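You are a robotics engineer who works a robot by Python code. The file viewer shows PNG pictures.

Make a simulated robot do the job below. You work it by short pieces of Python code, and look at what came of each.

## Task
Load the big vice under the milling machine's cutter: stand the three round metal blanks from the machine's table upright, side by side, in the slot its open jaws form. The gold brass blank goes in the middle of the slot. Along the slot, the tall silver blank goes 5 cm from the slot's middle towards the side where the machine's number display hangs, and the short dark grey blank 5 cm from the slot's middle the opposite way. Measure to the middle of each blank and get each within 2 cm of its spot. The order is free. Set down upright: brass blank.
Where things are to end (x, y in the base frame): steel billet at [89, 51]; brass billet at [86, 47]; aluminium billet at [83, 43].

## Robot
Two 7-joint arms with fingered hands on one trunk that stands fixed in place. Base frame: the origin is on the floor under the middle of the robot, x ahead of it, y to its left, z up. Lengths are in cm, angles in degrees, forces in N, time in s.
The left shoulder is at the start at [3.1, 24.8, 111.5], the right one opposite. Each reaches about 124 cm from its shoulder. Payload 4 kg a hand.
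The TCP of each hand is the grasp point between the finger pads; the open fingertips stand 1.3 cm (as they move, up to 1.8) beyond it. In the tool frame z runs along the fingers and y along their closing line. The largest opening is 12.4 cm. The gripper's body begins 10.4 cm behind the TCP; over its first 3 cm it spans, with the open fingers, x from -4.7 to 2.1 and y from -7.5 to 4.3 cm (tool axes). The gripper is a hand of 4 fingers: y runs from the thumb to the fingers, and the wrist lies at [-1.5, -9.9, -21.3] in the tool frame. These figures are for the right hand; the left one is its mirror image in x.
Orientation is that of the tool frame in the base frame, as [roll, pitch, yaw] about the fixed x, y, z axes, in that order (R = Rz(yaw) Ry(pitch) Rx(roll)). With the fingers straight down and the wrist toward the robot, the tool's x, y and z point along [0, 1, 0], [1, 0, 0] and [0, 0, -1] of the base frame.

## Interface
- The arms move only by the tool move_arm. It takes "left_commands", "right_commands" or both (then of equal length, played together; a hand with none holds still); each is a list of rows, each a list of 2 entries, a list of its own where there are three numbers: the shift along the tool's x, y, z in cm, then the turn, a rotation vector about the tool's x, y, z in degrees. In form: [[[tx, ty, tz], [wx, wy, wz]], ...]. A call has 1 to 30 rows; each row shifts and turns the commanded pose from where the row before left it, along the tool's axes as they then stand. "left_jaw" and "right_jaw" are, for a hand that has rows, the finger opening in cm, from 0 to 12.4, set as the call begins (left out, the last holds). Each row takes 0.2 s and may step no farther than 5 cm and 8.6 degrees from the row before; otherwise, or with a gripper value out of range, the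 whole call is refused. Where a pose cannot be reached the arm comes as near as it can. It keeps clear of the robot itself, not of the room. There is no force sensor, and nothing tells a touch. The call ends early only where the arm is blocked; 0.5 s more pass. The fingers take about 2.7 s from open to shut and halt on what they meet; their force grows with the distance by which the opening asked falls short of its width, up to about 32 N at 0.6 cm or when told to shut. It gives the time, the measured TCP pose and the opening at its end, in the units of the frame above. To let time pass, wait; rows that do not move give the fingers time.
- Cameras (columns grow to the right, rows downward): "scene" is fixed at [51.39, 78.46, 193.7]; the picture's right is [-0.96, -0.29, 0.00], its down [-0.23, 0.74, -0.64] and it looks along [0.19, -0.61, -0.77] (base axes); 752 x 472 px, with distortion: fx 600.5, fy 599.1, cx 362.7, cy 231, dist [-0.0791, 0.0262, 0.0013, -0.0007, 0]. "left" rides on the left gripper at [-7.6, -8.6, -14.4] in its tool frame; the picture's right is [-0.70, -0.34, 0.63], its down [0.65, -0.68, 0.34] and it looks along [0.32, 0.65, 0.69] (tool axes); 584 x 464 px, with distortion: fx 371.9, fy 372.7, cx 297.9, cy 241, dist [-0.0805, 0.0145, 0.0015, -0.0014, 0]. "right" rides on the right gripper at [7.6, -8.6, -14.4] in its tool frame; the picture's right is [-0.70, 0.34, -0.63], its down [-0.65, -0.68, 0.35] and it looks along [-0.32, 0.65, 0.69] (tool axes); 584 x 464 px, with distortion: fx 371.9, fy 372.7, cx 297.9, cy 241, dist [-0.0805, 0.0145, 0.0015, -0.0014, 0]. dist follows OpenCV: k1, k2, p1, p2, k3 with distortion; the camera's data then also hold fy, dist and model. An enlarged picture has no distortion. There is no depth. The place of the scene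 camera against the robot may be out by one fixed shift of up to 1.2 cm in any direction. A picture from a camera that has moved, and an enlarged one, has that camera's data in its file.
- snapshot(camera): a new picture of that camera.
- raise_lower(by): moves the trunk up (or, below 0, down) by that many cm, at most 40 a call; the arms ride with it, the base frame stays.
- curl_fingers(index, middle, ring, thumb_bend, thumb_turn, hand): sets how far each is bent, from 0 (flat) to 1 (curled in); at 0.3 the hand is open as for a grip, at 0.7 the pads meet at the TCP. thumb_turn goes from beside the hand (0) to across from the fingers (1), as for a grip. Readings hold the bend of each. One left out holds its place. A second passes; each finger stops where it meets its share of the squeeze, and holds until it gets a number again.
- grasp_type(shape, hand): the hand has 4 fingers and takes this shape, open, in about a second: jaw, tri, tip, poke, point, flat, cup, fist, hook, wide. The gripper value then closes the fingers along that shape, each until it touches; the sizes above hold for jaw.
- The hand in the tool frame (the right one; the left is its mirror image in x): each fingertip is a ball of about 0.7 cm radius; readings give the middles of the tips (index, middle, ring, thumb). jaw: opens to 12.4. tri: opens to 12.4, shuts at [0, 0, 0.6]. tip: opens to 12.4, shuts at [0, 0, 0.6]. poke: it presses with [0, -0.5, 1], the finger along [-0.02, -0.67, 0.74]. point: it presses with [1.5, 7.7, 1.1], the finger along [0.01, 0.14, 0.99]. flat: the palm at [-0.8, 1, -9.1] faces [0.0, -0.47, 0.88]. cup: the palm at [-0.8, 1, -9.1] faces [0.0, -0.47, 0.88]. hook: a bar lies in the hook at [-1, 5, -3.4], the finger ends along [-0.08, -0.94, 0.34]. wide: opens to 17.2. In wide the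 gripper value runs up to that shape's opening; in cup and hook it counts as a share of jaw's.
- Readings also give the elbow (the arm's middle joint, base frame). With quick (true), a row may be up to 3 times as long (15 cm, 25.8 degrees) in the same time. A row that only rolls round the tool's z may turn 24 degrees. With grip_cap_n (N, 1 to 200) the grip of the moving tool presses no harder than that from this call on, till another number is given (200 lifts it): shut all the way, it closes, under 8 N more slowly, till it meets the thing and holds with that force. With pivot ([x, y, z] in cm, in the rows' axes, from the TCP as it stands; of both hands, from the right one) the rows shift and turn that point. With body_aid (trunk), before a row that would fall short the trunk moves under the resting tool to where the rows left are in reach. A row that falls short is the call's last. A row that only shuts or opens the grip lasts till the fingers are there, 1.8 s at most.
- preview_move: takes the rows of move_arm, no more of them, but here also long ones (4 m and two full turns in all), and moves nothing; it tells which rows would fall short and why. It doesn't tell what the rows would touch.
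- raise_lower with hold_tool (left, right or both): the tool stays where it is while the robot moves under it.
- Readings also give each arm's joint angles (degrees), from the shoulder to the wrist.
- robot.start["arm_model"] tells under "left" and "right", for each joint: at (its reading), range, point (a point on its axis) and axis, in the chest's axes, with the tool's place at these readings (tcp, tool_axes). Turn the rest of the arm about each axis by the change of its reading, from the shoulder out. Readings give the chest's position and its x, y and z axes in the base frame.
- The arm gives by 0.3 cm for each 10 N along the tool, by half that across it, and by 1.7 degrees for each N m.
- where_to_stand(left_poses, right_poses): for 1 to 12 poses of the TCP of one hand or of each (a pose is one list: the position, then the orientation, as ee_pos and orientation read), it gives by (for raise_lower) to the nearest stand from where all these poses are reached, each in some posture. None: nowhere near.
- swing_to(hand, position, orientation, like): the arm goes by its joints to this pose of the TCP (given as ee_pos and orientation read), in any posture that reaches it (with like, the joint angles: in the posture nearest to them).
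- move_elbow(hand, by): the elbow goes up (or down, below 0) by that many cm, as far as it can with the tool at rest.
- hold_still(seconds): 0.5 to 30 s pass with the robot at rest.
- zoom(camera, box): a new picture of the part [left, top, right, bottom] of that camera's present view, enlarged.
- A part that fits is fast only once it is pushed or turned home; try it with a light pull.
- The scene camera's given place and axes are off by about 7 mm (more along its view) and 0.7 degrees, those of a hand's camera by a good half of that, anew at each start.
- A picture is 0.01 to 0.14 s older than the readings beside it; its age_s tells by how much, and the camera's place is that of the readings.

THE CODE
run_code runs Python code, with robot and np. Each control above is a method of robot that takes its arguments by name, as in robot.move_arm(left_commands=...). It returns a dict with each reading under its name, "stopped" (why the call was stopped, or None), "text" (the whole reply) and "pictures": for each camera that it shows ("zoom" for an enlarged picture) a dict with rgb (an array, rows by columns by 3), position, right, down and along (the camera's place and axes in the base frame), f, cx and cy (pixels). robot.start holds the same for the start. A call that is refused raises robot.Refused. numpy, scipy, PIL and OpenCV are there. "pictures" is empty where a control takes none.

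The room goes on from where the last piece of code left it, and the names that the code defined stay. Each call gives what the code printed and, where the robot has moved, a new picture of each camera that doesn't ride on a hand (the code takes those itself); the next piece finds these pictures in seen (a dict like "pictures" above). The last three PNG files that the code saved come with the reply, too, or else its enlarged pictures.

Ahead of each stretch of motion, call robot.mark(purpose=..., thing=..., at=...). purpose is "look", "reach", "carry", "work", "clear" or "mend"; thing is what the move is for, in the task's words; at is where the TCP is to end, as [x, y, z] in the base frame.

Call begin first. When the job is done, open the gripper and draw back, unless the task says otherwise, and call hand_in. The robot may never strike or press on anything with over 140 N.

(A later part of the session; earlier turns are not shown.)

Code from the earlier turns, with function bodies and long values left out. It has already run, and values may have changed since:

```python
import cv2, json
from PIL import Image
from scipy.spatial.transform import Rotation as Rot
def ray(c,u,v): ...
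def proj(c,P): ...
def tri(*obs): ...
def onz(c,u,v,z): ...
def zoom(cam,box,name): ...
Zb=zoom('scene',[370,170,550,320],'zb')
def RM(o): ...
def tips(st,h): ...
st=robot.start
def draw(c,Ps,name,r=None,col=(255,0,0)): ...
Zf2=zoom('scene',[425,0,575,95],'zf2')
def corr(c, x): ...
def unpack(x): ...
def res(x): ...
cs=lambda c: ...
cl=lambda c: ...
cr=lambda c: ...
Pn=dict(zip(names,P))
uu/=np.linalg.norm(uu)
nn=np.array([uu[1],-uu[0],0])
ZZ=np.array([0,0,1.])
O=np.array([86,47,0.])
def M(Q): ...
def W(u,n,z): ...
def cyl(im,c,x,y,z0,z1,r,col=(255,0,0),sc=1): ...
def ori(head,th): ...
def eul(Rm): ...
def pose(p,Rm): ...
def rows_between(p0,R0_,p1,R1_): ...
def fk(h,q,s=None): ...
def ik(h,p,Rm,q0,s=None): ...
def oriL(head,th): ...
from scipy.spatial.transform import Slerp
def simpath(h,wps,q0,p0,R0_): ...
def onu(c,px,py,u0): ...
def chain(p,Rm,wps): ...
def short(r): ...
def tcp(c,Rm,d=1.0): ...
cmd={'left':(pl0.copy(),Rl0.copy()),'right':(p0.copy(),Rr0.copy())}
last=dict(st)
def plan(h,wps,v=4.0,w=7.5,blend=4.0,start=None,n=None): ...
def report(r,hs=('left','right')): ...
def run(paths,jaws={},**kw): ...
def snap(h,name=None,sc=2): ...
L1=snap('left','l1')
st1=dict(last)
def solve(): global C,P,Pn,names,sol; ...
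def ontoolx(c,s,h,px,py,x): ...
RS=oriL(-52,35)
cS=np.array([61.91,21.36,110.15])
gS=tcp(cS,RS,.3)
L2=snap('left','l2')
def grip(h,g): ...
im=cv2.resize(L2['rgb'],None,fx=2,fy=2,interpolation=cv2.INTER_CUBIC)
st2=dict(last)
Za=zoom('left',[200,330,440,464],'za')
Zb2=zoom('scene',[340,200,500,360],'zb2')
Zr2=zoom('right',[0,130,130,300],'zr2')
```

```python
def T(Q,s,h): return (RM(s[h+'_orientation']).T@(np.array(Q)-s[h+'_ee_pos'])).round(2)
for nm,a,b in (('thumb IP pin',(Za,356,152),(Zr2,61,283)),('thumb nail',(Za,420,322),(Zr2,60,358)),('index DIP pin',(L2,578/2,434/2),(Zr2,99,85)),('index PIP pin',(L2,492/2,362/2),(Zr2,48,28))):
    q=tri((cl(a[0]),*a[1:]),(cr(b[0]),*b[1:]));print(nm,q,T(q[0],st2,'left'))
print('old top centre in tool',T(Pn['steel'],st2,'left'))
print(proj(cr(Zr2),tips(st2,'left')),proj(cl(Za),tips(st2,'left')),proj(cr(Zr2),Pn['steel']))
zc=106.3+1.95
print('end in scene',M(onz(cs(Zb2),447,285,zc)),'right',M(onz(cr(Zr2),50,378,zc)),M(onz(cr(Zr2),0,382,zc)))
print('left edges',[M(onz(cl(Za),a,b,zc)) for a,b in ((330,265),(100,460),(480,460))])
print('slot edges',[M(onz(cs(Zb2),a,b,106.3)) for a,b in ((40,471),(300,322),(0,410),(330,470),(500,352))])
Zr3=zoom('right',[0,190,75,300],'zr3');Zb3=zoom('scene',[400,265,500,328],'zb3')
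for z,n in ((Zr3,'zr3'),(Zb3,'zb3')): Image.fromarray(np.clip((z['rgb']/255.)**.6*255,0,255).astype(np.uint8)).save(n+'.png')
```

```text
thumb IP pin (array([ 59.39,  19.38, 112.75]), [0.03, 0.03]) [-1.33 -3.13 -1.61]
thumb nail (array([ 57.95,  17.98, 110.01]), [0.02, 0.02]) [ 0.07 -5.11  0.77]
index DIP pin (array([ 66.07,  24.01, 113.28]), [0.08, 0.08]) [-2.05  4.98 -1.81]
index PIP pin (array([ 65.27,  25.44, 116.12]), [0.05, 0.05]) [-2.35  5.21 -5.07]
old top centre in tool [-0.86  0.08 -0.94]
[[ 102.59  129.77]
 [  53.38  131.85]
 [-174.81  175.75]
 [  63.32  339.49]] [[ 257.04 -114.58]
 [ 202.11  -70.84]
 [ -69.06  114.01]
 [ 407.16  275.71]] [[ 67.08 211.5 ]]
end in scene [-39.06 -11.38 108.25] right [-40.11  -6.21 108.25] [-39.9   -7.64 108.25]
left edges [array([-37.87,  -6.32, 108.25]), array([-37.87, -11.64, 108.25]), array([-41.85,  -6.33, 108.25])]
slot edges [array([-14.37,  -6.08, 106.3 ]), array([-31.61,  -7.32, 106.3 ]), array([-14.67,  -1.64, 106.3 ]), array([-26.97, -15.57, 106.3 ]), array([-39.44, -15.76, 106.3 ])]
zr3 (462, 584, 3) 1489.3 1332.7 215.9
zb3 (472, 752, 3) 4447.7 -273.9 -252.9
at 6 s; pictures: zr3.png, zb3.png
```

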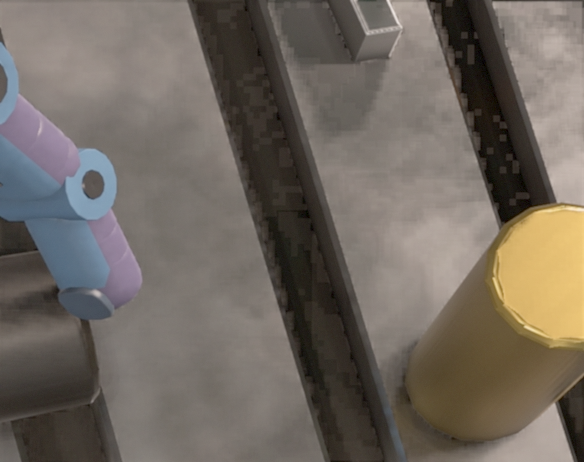

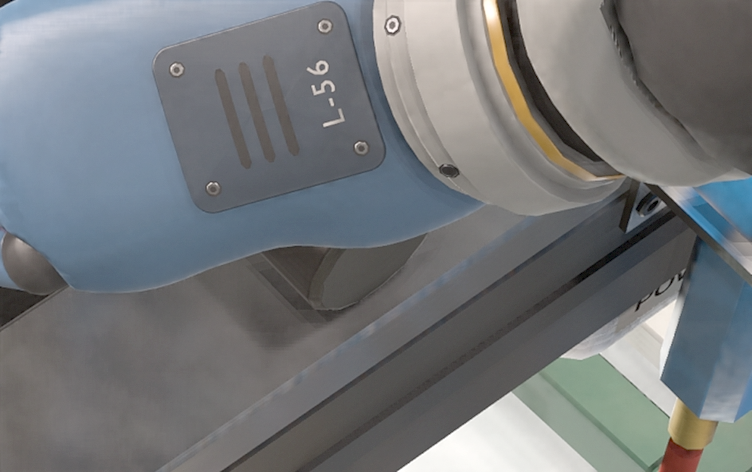

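```python
HN=np.degrees(np.arctan2(nn[1],nn[0]));HU=HN+90
cL=W(-39.9,-10.3,108.25)
pc,Rc=cmd['left']
for th in (25,30,35,40,45):
    Rp=oriL(HN,th);RB=oriL(HU+180,th-90)
    wp=[(pc+4*ZZ,Rc),(tcp(cL,Rp,.4)+5.5*ZZ,Rp),(tcp(cL,Rp,.4),Rp),(tcp(cL,Rp,.4)+10*ZZ+3*uu,Rp)]
    mid=Slerp([0,1],Rot.from_matrix([Rp,RB]))(.5).as_matrix()
    wp+=[(W(-24,-4,124),mid),(W(-8,-.3,122.5),RB),(W(4.6,-.3,121.5),RB),(W(4.6,-.3,118.2),RB)]
    print(th,'B',short(robot.preview_move(left_commands=chain(pc,Rc,wp))),'|',robot.where_to_stand(left_poses=[pose(*w) for w in wp[1:]])['text'])
    print(RB.T@uu,RB.T@nn,Rp.T@nn,RB.T@(-ZZ))
    if th in (30,40): simpath('left',wp,last['left_joint angles'],pc,Rc)
print('lever',[M(onz(cs(Zb),537,254,z)) for z in (108,111,114)], [M(onz(cs(Zb),522,332,z)) for z in (102,105,108)])
```

```text
25 B ok | by: 0.0
[ 0.42 -0.    0.91] [0. 1. 0.] [-0.91  0.    0.42] [-0.91  0.    0.42]
30 B ok | by: 0.0
[ 0.5  -0.    0.87] [0. 1. 0.] [-0.87  0.    0.5 ] [-0.87  0.    0.5 ]
[ 61.8  21.5 114.4] q [-11. 134.  31. 133.  74. -50. 133.] err 0.0 elbow [ 16.  61. 146.] wrist [ 46.  26. 131.] [-40. -21. 131.]
[ 54.3  20.6 114.1] q [ -5. 142.  33. 140.  84. -63. 149.] err 0.0 elbow [ 14.  55. 152.] wrist [ 39.  20. 132.] [-50. -22. 132.]
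[ 54.3  20.6 108.6] q [-10. 143.  32. 143.  75. -63. 157.] err 0.0 elbow [ 18.  55. 152.] wrist [ 39.  20. 126.] [-50. -22. 126.]
[ 56.   23.1 118.6] q [ -2. 139.  32. 135.  88. -64. 140.] err 0.0 elbow [ 11.  57. 151.] wrist [ 41.  22. 136.] [-47. -22. 136.]
[ 68.8  29.8 124. ] q [ -8. 147.  29. 118.  78. -58.  78.] err 0.0 elbow [ 17.  52. 154.] wrist [ 53.  23. 140.] [-38. -13. 140.]
[ 81.1  40.7 122.5] q [-16. 147.  20. 108.  57. -39.  29.] err 0.0 elbow [ 22.  52. 151.] wrist [ 63.  32. 134.] [-26. -10. 134.]
[ 88.4  50.9 121.5] q [-21. 145.  17.  95.  59. -29.  20.] err 0.0 elbow [ 26.  54. 148.] wrist [ 70.  42. 133.] [-13. -10. 133.]
[ 88.4  50.9 118.2] q [-24. 143.  18.  97.  53. -31.  25.] err 0.0 elbow [ 27.  55. 146.] wrist [ 70.  42. 130.] [-13. -10. 130.]
35 B row 3 (row 3: joint 4 at its end (1 is at the shoulder); short by 1.9 cm and 0.0 degrees; another posture of the arm reaches the last pose; with body_aid the robot looks  | by: -10.0
[ 0.57 -0.    0.82] [0. 1. 0.] [-0.82  0.    0.57] [-0.82  0.    0.57]
40 B row 3, 4 (row 3: joint 4 at its end (1 is at the shoulder); short by 5.6 cm and 0.0 degrees; another posture of the arm reaches the last pose; with body_aid the robot loo | by: -10.0
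[ 0.64 -0.    0.77] [0. 1. 0.] [-0.77  0.    0.64] [-0.77  0.    0.64]
[ 61.8  21.5 114.4] q [-11. 134.  31. 133.  74. -50. 133.] err 0.0 elbow [ 16.  61. 146.] wrist [ 46.  26. 131.] [-40. -21. 131.]
[ 54.2  20.7 114.1] q [ -6. 137.  33. 144.  72. -64. 160.] err 0.0 elbow [ 14.  59. 149.] wrist [ 36.  21. 129.] [-50. -25. 129.]
[ 54.2  20.7 108.6] q [ -6. 147.  24. 144.  66. -54. 169.] err 1.8 elbow [ 15.  52. 154.] wrist [ 38.  21. 125.] [-49. -24. 125.]
[ 56.   23.1 118.6] q [  6. 146.  21. 139.  79. -50. 154.] err 0.0 elbow [  6.  53. 155.] wrist [ 38.  24. 134.] [-47. -25. 134.]
[ 68.8  29.8 124. ] q [ -4. 147.  23. 118.  81. -46.  81.] err 0.0 elbow [ 14.  52. 155.] wrist [ 53.  27. 141.] [-36. -15. 141.]
[ 81.1  40.7 122.5] q [-15. 147.  20. 105.  75. -34.  18.] err 0.0 elbow [ 22.  52. 152.] wrist [ 64.  34. 137.] [-23. -10. 137.]
[ 88.4  50.9 121.5] q [-22. 143.  19.  91.  83. -28.   2.] err 0.0 elbow [ 26.  55. 147.] wrist [ 71.  44. 136.] [-11. -10. 136.]
[ 88.4  50.9 118.2] q [-23. 143.  18.  93.  77. -27.   8.] err 0.0 elbow [ 27.  55. 147.] wrist [ 71.  44. 133.] [-11. -10. 133.]
45 B row 2, 3, 4 (row 2: joint 4 at its end (1 is at the shoulder); short by 1.4 cm and 4.0 degrees; another posture of the arm reaches the last pose; with body_aid the robot  | by: -20.0
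[ 0.71 -0.    0.71] [0. 1. 0.] [-0.71  0.    0.71] [-0.71  0.    0.71]
lever [array([-55.45, -11.32, 108.  ]), array([-53.31, -12.56, 111.  ]), array([-51.17, -13.79, 114.  ])] [array([-54.76, -12.38, 102.  ]), array([-52.78, -13.5 , 105.  ]), array([-50.81, -14.63, 108.  ])]
at 6 s; pictures: scene
```

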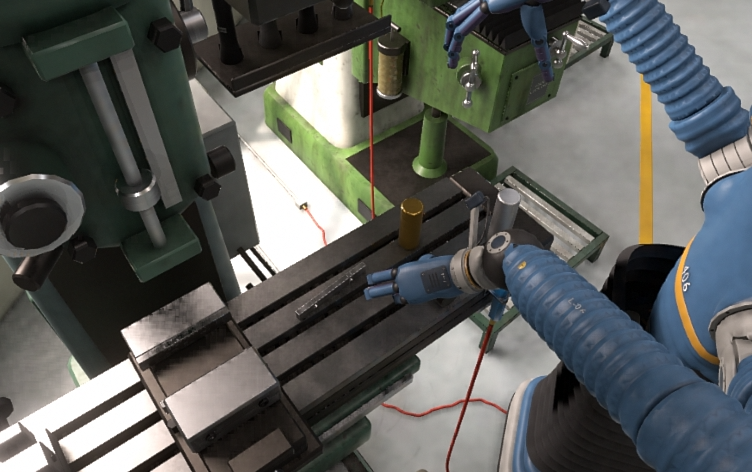

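```python
Rp=oriL(HN,27);cL=W(-39.9,-10.1,108.25);gL=tcp(cL,Rp,.4)
robot.mark(purpose='mend',thing='short dark grey blank',at=[float(a) for a in gL])
r=run({'left':plan('left',[(pc+4.5*ZZ+.6*nn,Rc),(gL+7*ZZ,Rp)],v=2.0,w=5,blend=2)})
st3=dict(last);L3=snap('left')
def cylax(im,c,A,B,r,sc=1,col=(255,0,0)):
    d=(B-A)/np.linalg.norm(B-A);e=np.cross(d,[.3,.1,1]);e/=np.linalg.norm(e);f=np.cross(d,e);a=np.linspace(0,2*np.pi,60)[:,None]
    for Q in (A,B):
        q=proj(c,Q+r*(np.cos(a)*e+np.sin(a)*f));cv2.polylines(im,[np.round(((q+.5)*sc-.5)*16).astype(np.int32)],True,col,1,cv2.LINE_AA,4)
def big(c,g=.7,sc=2): return cv2.resize(np.clip((c['rgb']/255.)**g*255,0,255).astype(np.uint8),None,fx=sc,fy=sc,interpolation=cv2.INTER_CUBIC)
im=big(L3);cylax(im,cl(L3),W(-39.9,-11.8,108.25),W(-39.9,-6.2,108.25),1.95,2);Image.fromarray(im).save('l3.png')
Z3=zoom('scene',[370,220,500,330],'z3');Z3r=zoom('right',[0,190,75,300],'z3r')
```

```text
t 8.7 stopped None
left [ 54.34  20.45 115.85] M [-40.   -10.34 115.85] err [-0.11 -0.05  0.24] [-0.1  0.1 -0. ] gap 7.45 q [-10.8, 136.1, 43.9, 137.5, 87.2, -74.6, 142.9] elbow [16.75, 59.05, 148.28] 
  tips [[-0.93, 4.41, 0.51], [0.89, 4.53, 0.5], [2.38, -0.93, -6.69], [0.03, -4.49, 0.48]] [0.46, 0.46, 0.95, 0.46, 1.0]
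chest [-0.56, 0.11, 111.53]
z3 (472, 752, 3) 2553.0 66.7 47.3
z3r (462, 584, 3) 1489.3 1332.7 215.9
at 9 s; pictures: scene, l3.png, z3.png, z3r.png
```

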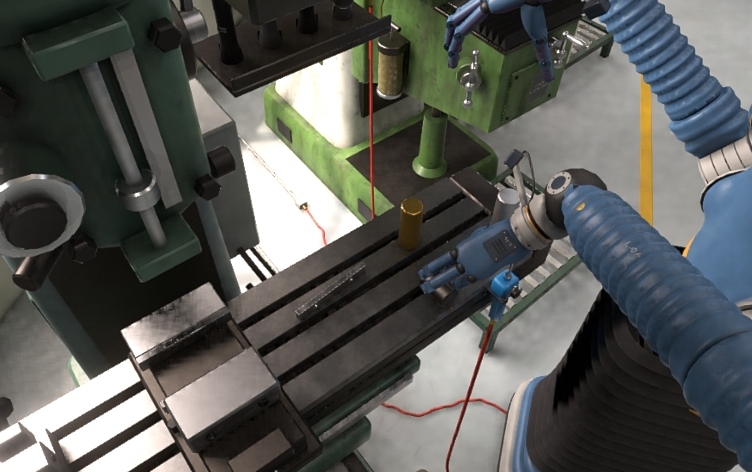

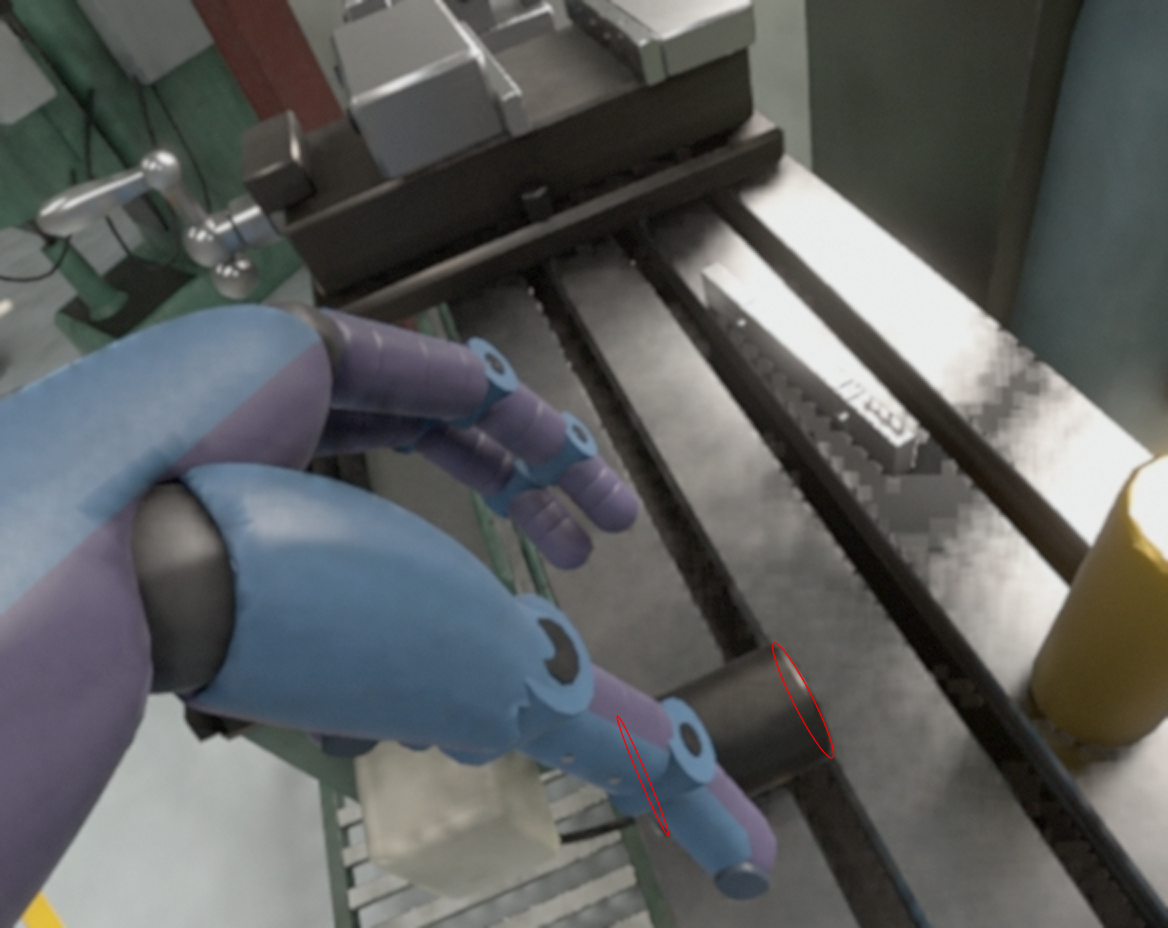

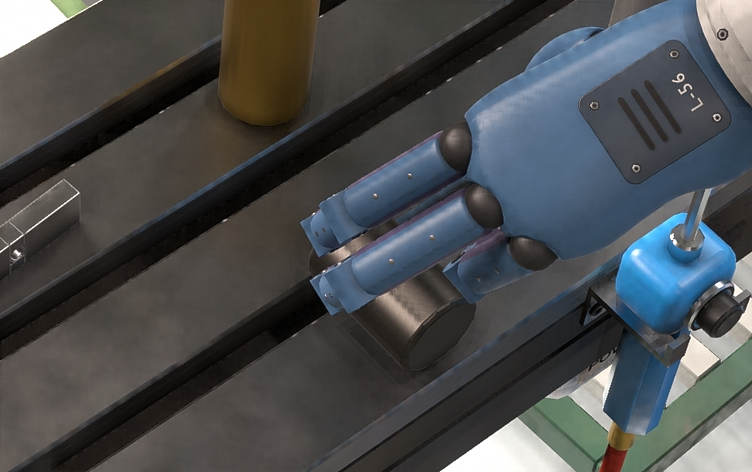

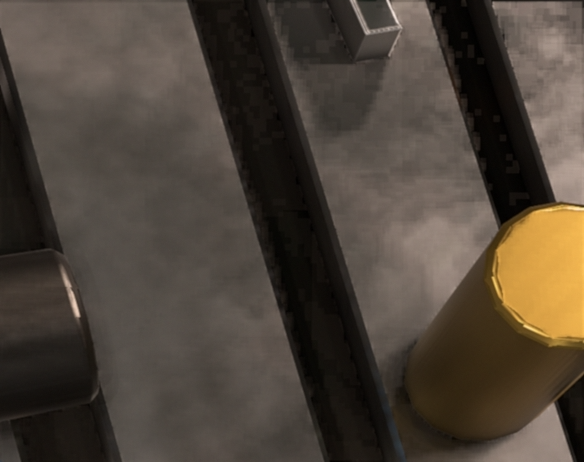

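```python
A_,B_=W(-39.9,-11.8,108.25),W(-39.9,-6.2,108.25)
im=big(Z3);cylax(im,cs(Z3),A_,B_,1.95,2);Image.fromarray(im).save('z3.png')
im=big(Z3r);cylax(im,cr(Z3r),A_,B_,1.95,2);Image.fromarray(im).save('z3r.png')
Z3l=zoom('left',[290,300,440,440],'z3l');im=big(Z3l);cylax(im,cl(Z3l),A_,B_,1.95,2);Image.fromarray(im).save('z3l.png')
```

```text
z3l (462, 584, 3) 1175.4 71.7 -186.4
at 9 s; pictures: z3.png, z3r.png, z3l.png
```

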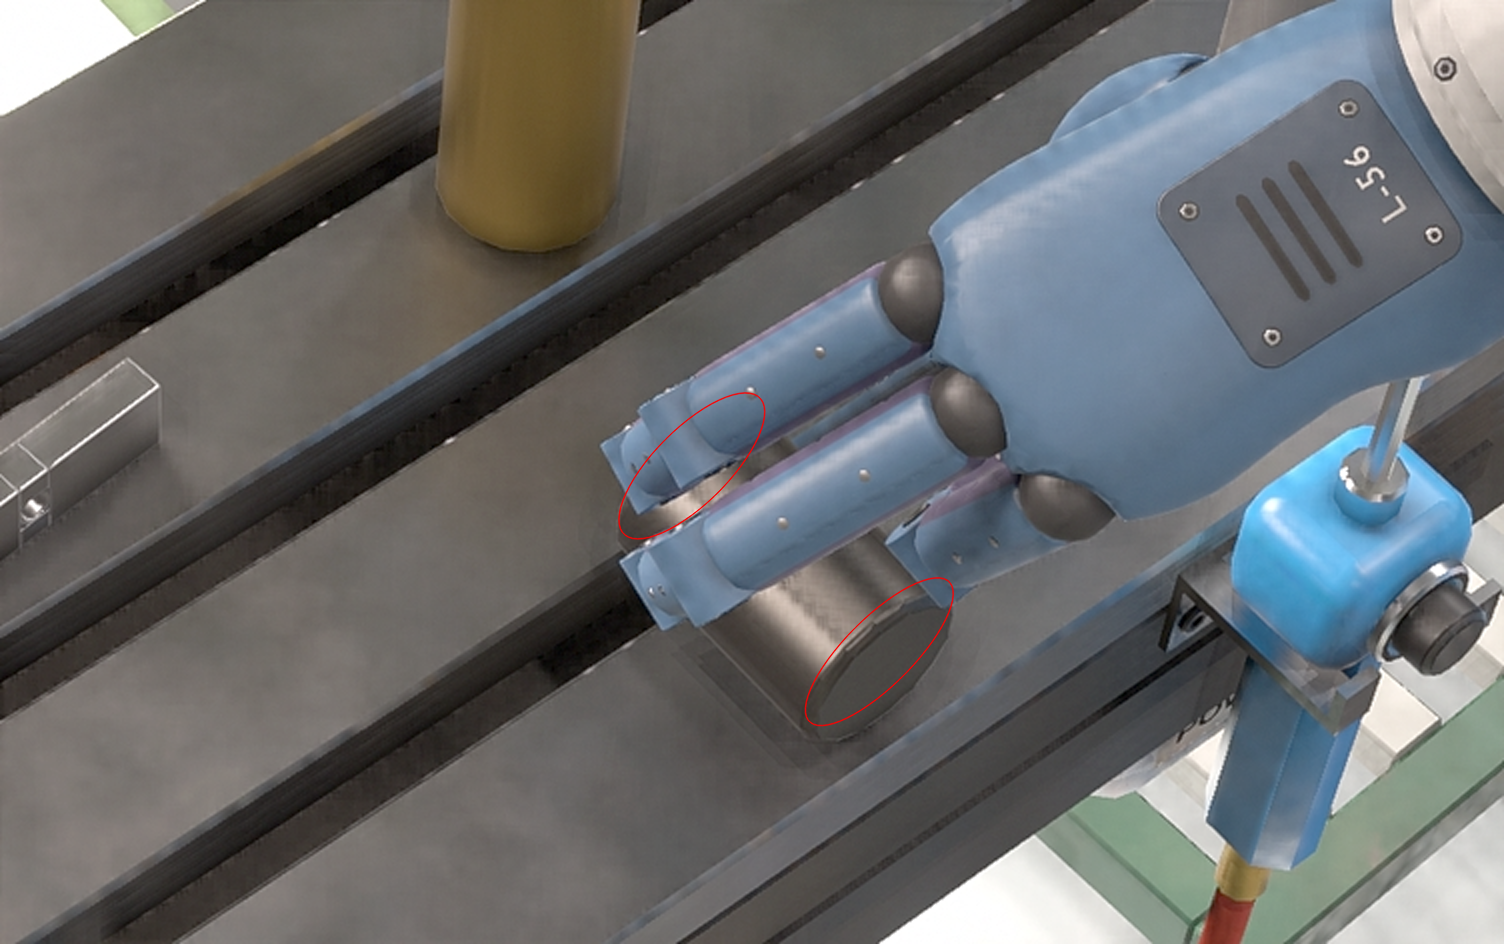

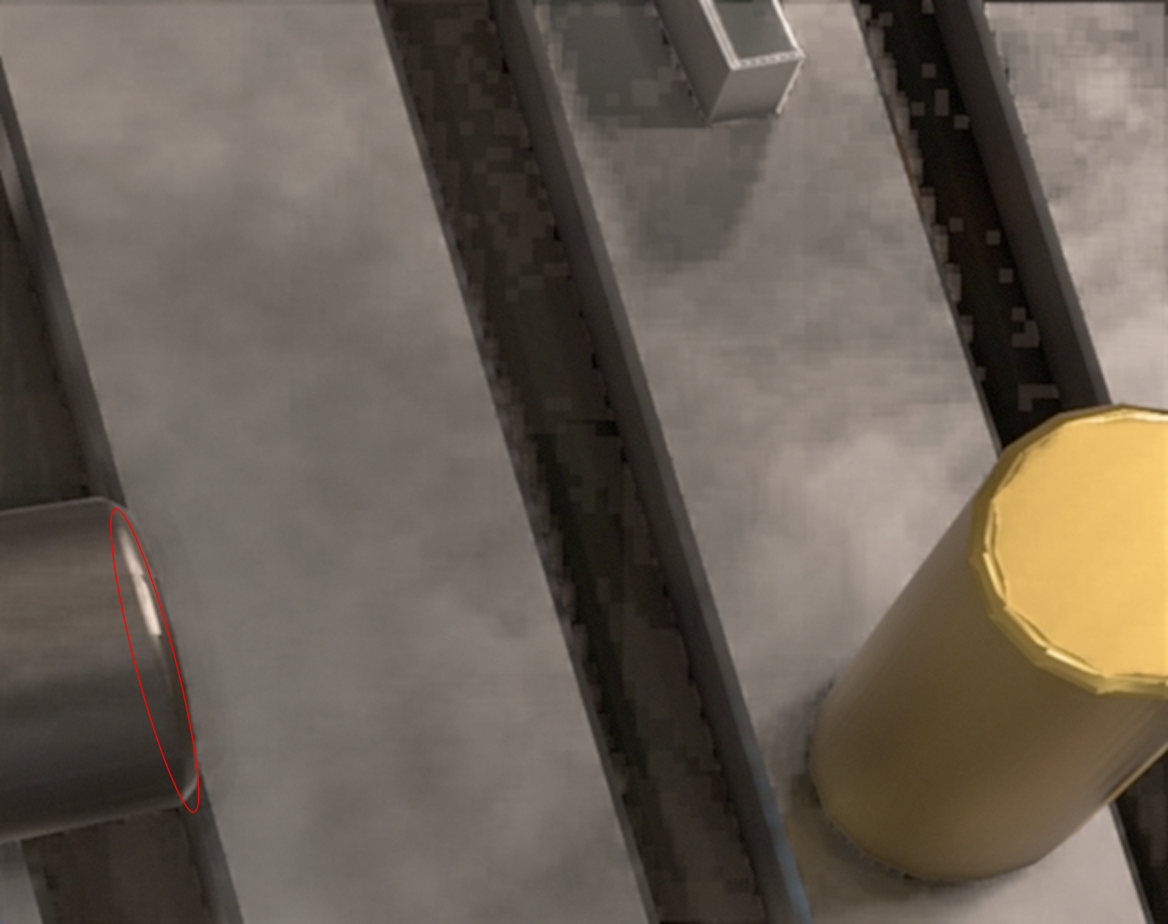

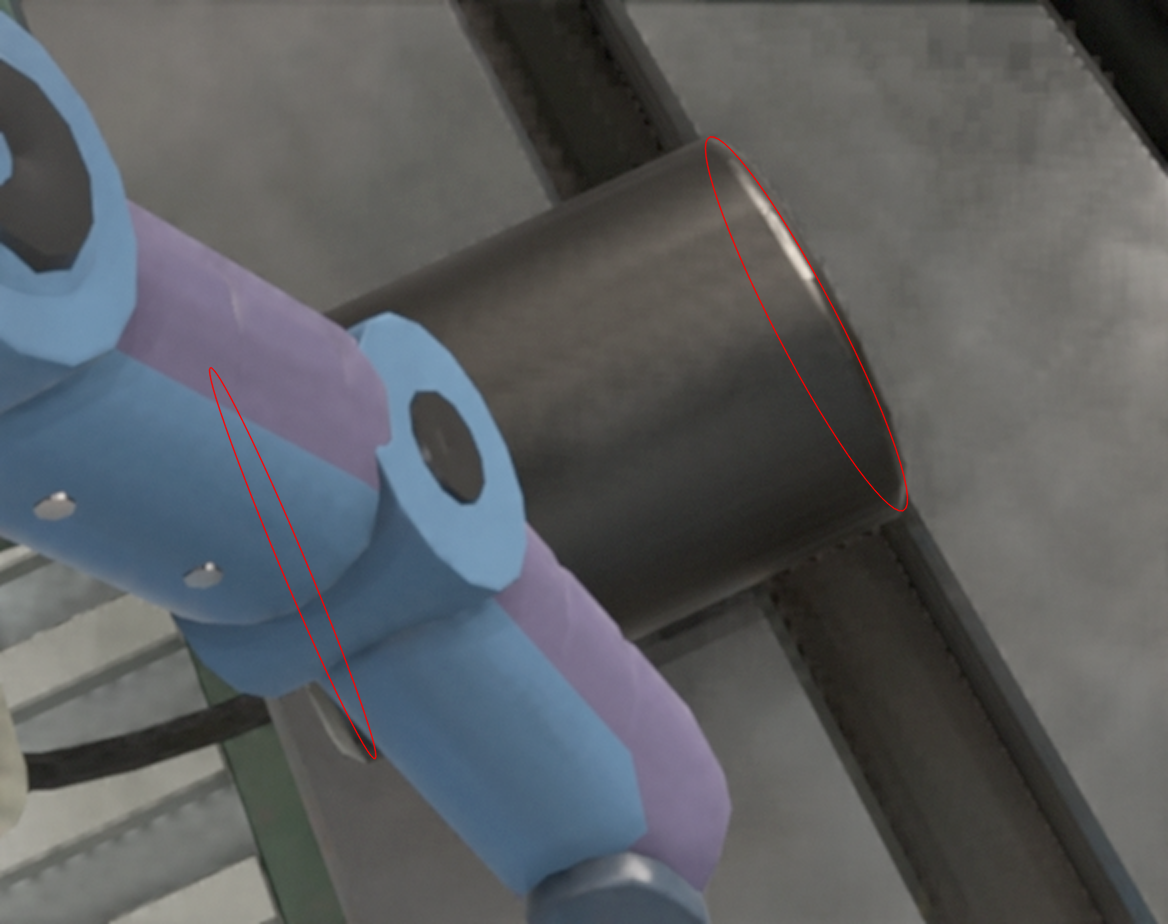

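```python
cL=W(-39.88,-10.2,108.1);gL=tcp(cL,Rp,.4)
robot.mark(purpose='mend',thing='short dark grey blank',at=[float(a) for a in gL])
r=run({'left':plan('left',[(gL,Rp)],v=1.3,w=5,blend=1)},{'left':9.0})
st4=dict(last);L4=snap('left');im=big(L4);cylax(im,cl(L4),A_,B_,1.95,2);Image.fromarray(im).save('l4.png')
print([M(t) for t in tips(last,'left')])
Z4r=zoom('right',[0,190,75,300],'z4r')
```

```text
t 10.9 stopped None
left [ 54.31  20.55 108.61] M [-39.94 -10.42 108.61] err [-0.07 -0.03  0.15] [-0.   0.1 -0. ] gap 9.02 q [-19.0, 134.8, 44.1, 141.8, 77.8, -75.8, 150.6] elbow [21.29, 59.95, 145.23] 
  tips [[-0.91, 5.18, 0.54], [0.89, 5.15, 0.49], [2.38, -0.93, -6.69], [0.0, -5.47, 0.69]] [0.41, 0.41, 0.95, 0.41, 0.99]
chest [-0.5, 0.12, 111.62]
[array([-34.76,  -9.36, 108.53]), array([-34.79, -10.99, 107.76]), array([-40.86, -15.57, 113.5 ]), array([-45.41, -10.11, 108.  ])]
z4r (462, 584, 3) 1489.3 1332.7 215.9
at 11 s; pictures: scene, l4.png, z4r.png
```

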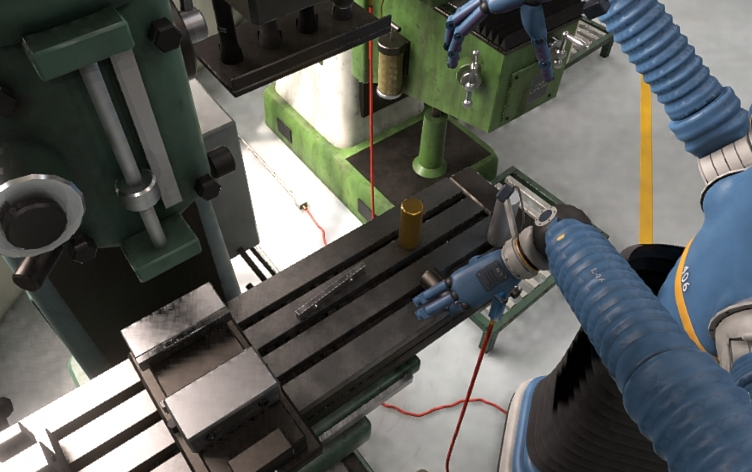

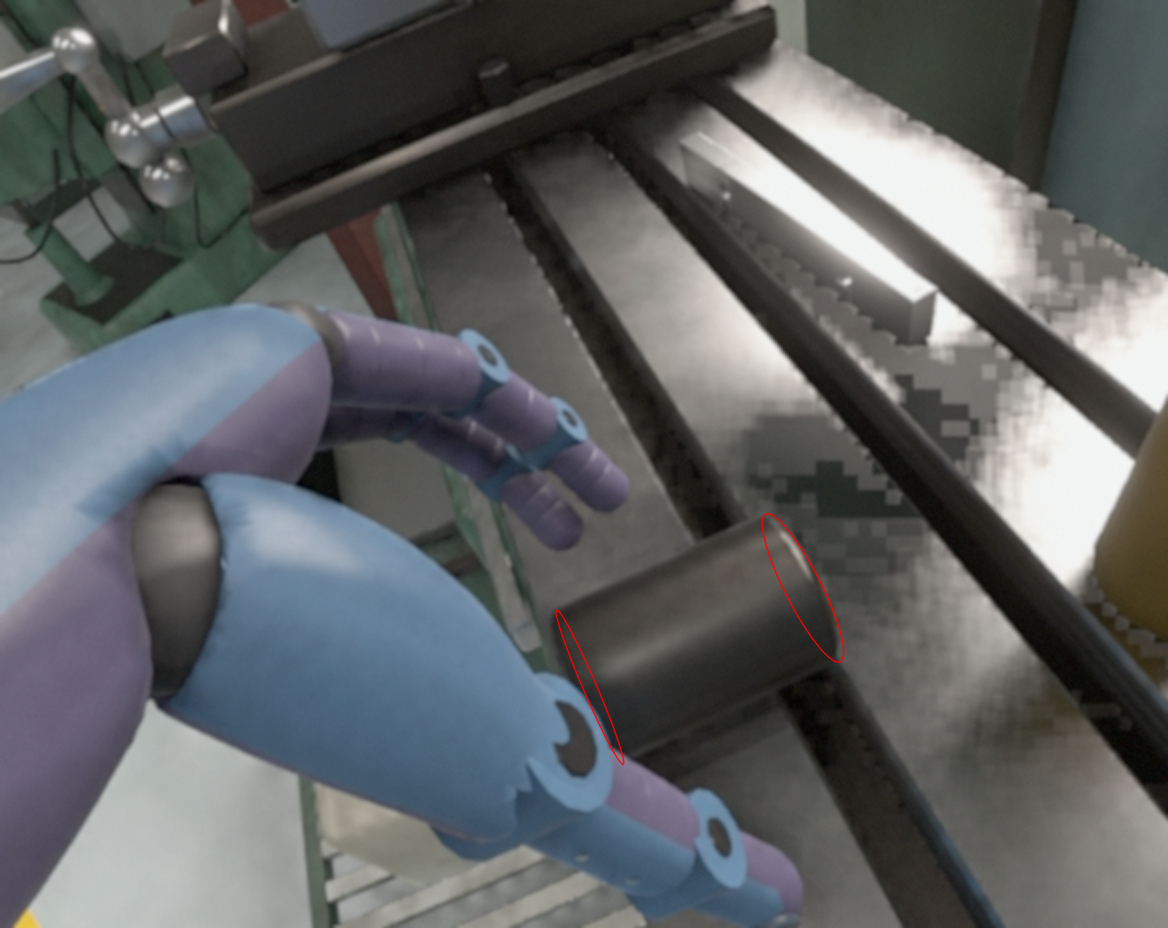

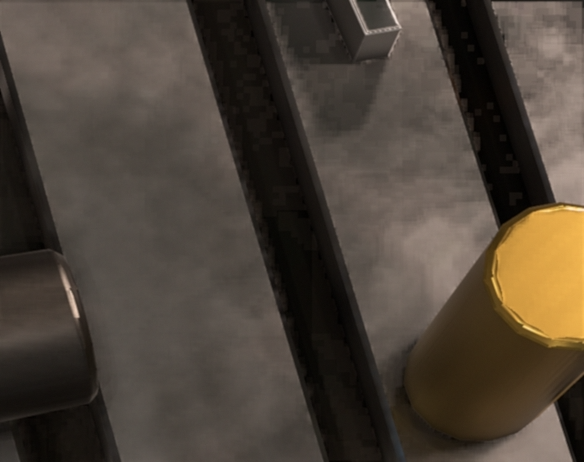

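```python
r=grip('left',2.5)
st5=dict(last);L5=snap('left');im=big(L5);cylax(im,cl(L5),W(-39.9,-12,108.25),B_,1.95,2);Image.fromarray(im).save('l5.png')
print([M(t) for t in tips(last,'left')])
Z5r=zoom('right',[0,190,75,300],'z5r')
```

```text
t 13.0 stopped None
left [ 54.22  20.5  108.65] M [-40.03 -10.46 108.65] err [-0.16 -0.08  0.19] [-0.1  0.1 -0.1] gap 3.77 q [-19.0, 134.8, 44.2, 141.8, 77.9, -75.8, 150.6] elbow [21.86, 59.88, 145.53] 
  tips [[-0.96, 2.16, 0.59], [0.78, 2.28, 0.46], [2.35, -0.93, -7.42], [0.0, -2.67, 0.76]] [0.6, 0.6, 0.99, 0.55, 1.0]
chest [-0.52, 0.12, 111.62]
[array([-37.88,  -9.34, 108.55]), array([-37.76, -10.95, 107.88]), array([-40.94, -15.93, 114.2 ]), array([-42.71, -10.12, 107.98])]
z5r (462, 584, 3) 1489.3 1332.7 215.9
at 13 s; pictures: scene, l5.png, z5r.png
```

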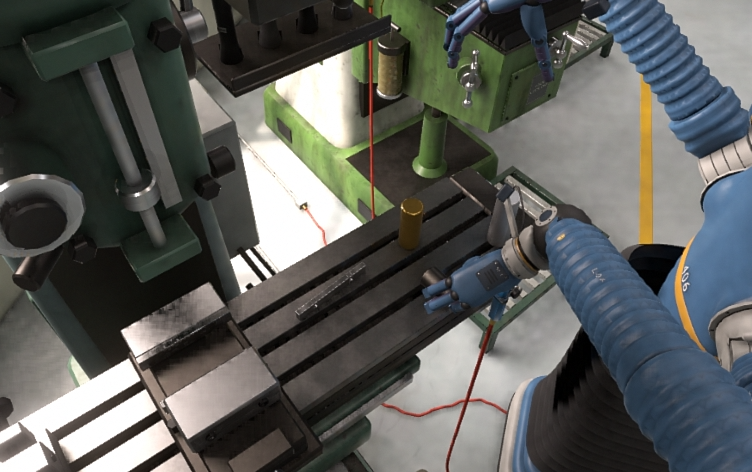

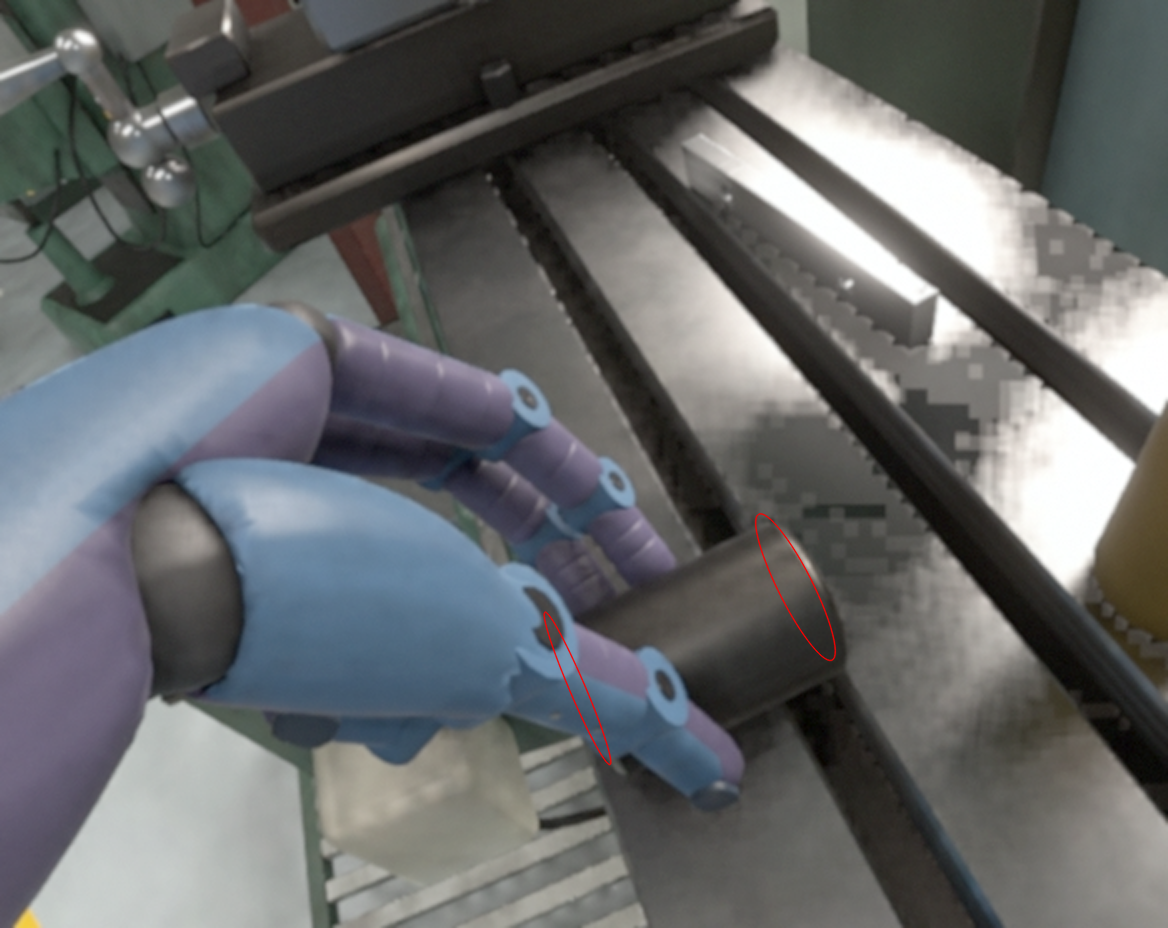

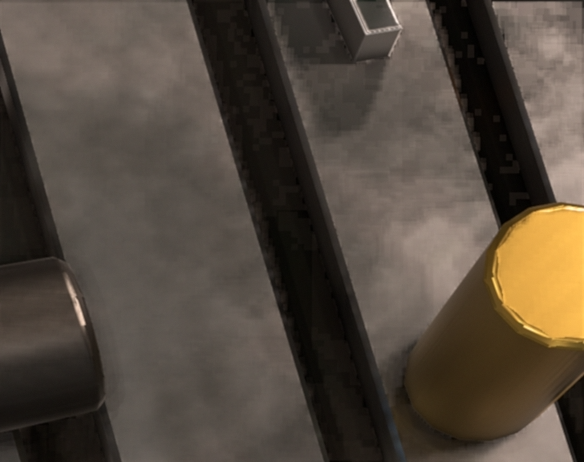

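```python
def handpts(h,gap):
    a=gap/2+.7
    S=[(-.9,a,.55,.75),(.9,a,.5,.75),(0,-a,.65,.75),(-1.05,a*.7+1.9,-1.5,.95),(1,a*.7+1.9,-1.5,.95),(-1.3,a*.5+3,-4.5,1),(1.1,a*.5+3,-4.5,1),(-1.3,3.5,-9.5,1.2),(1.1,3.5,-9.5,1.2),(3.3,3.3,-9.8,1.2),
       (2.9,1.5,-4.8,1),(2.6,-1.2,-5,.95),(-.2,-a*.8,-2,.95),(-.3,-a*.5-.8,-5.5,1.2),(-.5,-a*.25-1.5,-8,1.9),(1,1,-11,3.5),(1.3,-3,-14,3.8),(1.4,-5.5,-16.5,4.3),(1.5,-9.9,-21.3,4.8),(-7.9,-9.2,-15.1,2.3),(-4,-7.5,-16,1.5)]
    S=np.array(S,float)
    if h=='right': S[:,0]*=-1
    return S
lab='i m t iD mD iP mP iM mM rM rP rD tI tM then palm palm2 cuff wrist cam brk'.split()
def dbox(q,lo,hi): return np.linalg.norm(np.maximum(0,np.maximum(np.array(lo)-q,q-np.array(hi))),axis=-1)
def dcyl(q,u,n,z0,z1,r): return np.hypot(np.maximum(0,np.hypot(q[:,0]-u,q[:,1]-n)-r),np.maximum(0,np.maximum(z0-q[:,2],q[:,2]-z1)))
obst={'table':lambda q:dbox(q,[-65,-13.5,90],[65,10.5,106.3]),'bed':lambda q:dbox(q,[-6.8,-25,100],[6.6,9.5,113.85]),'fixed':lambda q:dbox(q,[-7.6,3,113.8],[7.3,9.8,116.15]),
'mplate':lambda q:dbox(q,[-7.5,-5.4,113.8],[7.3,-4.15,116.15]),'mjaw':lambda q:dbox(q,[-7.1,-12.7,113.8],[7,-5.3,118.8]),'cutter':lambda q:dcyl(q,-.15,-.2,139.3,150,1),'head':lambda q:dbox(q,[-4.5,-10,145],[4.5,5,150]),'head2':lambda q:dbox(q,[-10,-14,149],[12,12,190]),
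'shelf':lambda q:dbox(q,[-45,12.5,144],[-19,30,160]),'lever':lambda q:dcyl(q,-51.5,-14.5,100,114,2),
'brass':lambda q:dcyl(q,-43.13,2.67,106,115.9,2),'alu':lambda q:dcyl(q,-56.5,-7.05,106,118.1,2),'bar':lambda q:dbox(q,[-33,0,106],[-14,4,108.4])}
def clear(h,path,gap,held=None,thr=4,skip=()):
    S=handpts(h,gap);lb=list(lab)
    if held is not None: S=np.vstack([S,held]);lb+=['held']*len(held)
    best={}
    for i,(p,Rm) in enumerate(path):
        Q=p+S[:,:3]@Rm.T-O;Q=np.stack([Q@uu,Q@nn,Q[:,2]],1)
        for k,f in obst.items():
            if k in skip: continue
            d=f(Q)-S[:,3];j=d.argmin()
            if k not in best or d[j]<best[k][0]: best[k]=(round(float(d[j]),1),lb[j],i)
    print(len(path),'rows',{k:v for k,v in best.items() if v[0]<thr})
def heldpts(bot,ax,Lh):
    e=np.cross(ax,[0,1,0]);e/=np.linalg.norm(e);f=np.cross(ax,e)
    return np.array([list(bot-ax*t+2*(np.cos(a)*e+np.sin(a)*f))+[0] for t in (0,Lh/2,Lh) for a in np.linspace(0,2*np.pi,12,endpoint=False)])
R5=RM(st5['left_orientation']);botS=T(W(-40.2,-6.25,108.25),st5,'left');axS=R5.T@nn;print(botS,axS)
RB=oriL(HU+180+22,27-90);print(RB@axS)
spotS=W(4.6,-.55,113.85);pS=spotS-RB@botS;print(M(pS))
pc,Rc=cmd['left'];sl=Slerp([0,1],Rot.from_matrix([Rc,RB]))
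wp=[(pc+7*ZZ+.5*uu,Rc),(W(-31,-6,122),sl(.35).as_matrix()),(pS+4.5*ZZ-16*uu,sl(.9).as_matrix()),(pS+3.8*ZZ-6*uu,RB),(pS+3.3*ZZ,RB)]
path=plan('left',wp,v=3.4,w=6.5,blend=3);clear('left',path,3.8,heldpts(botS,axS,5.8))
clear('left',[(pS,RB)],3.8);clear('left',[(pS,RB)],6.5)
print(short(robot.preview_move(left_commands=chain(pc,Rc,path))));simpath('left',wp,last['left_joint angles'],pc,Rc);
```

```text
[-3.57 -0.16  2.27] [-0.89  0.    0.45]
[ 0. -0. -1.]
[  4.29  -0.25 118.06]
25 rows {'table': (1.0, 'held', 0), 'bed': (3.3, 'held', 24), 'fixed': (1.9, 'held', 24), 'mplate': (1.9, 'held', 23), 'mjaw': (2.6, 't', 24)}
1 rows {'bed': (2.4, 'i', 0), 'fixed': (0.5, 'i', 0), 'mplate': (1.3, 't', 0), 'mjaw': (1.7, 't', 0)}
1 rows {'bed': (2.4, 'i', 0), 'fixed': (0.1, 'i', 0), 'mplate': (0.9, 't', 0), 'mjaw': (0.4, 't', 0)}
ok
[ 54.7  21.  115.5] q [-15. 133.  46. 137.  85. -77. 142.] err 0.0 elbow [ 18.  61. 146.] wrist [ 40.  19. 134.] [-49. -21. 134.]
[ 63.1  25.3 122. ] q [-16. 142.  44. 120.  85. -81.  97.] err 0.0 elbow [ 21.  55. 150.] wrist [ 51.  18. 141.] [-44. -12. 141.]
[ 79.   37.6 122.6] q [-26. 147.  37. 104.  64. -73.  40.] err 0.0 elbow [ 29.  51. 148.] wrist [ 66.  23. 135.] [-32.  -2. 135.]
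[ 84.8  45.8 121.9] q [-29. 145.  32.  98.  58. -64.  28.] err 0.0 elbow [ 30.  53. 146.] wrist [ 71.  30. 133.] [-22.  -3. 133.]
[ 88.3  50.6 121.4] q [-32. 144.  31.  91.  57. -60.  25.] err 0.0 elbow [ 32.  54. 144.] wrist [ 74.  35. 132.] [-16.  -3. 132.]
at 13 s; pictures: scene
```

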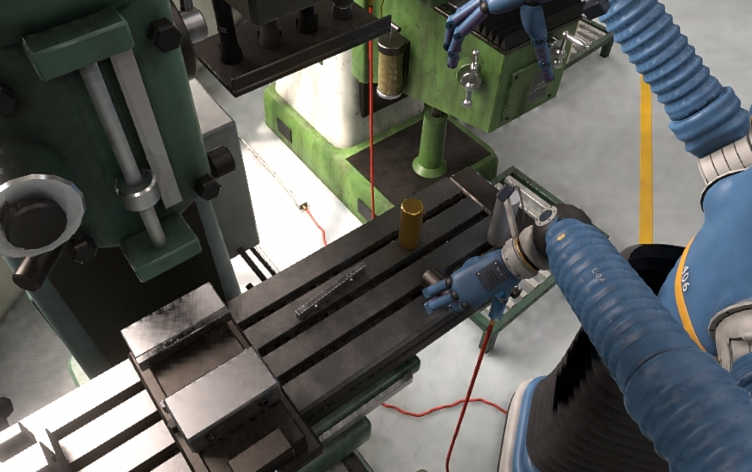

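```python
robot.mark(purpose='carry',thing='short dark grey blank',at=[float(a) for a in pS])
r=run({'left':path})
st6=dict(last);L6=snap('left')
def heldline(s,h,bot,ax,Lh):
    Rm=RM(s[h+'_orientation']);b=np.array(s[h+'_ee_pos'])+Rm@bot;return b,b-Rm@ax*Lh
b,t=heldline(st6,'left',botS,axS,5.8);print(M(b),M(t))
im=big(L6);cylax(im,cl(L6),b,t,1.97,2);Image.fromarray(im).save('l6.png')
Z6=zoom('scene',[110,290,270,410],'z6');im=big(Z6);cylax(im,cs(Z6),b,t,1.97,2);Image.fromarray(im).save('z6.png')
```

```text
t 18.6 stopped None
left [ 88.05  50.5  121.62] M [  4.04  -0.37 121.62] err [-0.24 -0.14  0.26] [-0.  -0.2 -0. ] gap 2.53 q [-38.6, 135.9, 46.9, 92.6, 50.2, -68.8, 17.9] elbow [32.05, 59.36, 138.02] 
  tips [[-0.93, 2.06, 0.51], [0.94, 1.8, 0.51], [2.35, -1.01, -6.64], [0.0, -2.06, 0.75]] [0.62, 0.62, 0.95, 0.62, 1.0]
chest [-0.41, 0.17, 111.81]
[  4.36  -0.65 117.41] [  4.35  -0.67 123.21]
z6 (472, 752, 3) 2297.1 1045.8 -226.8
at 19 s; pictures: scene, l6.png, z6.png
```

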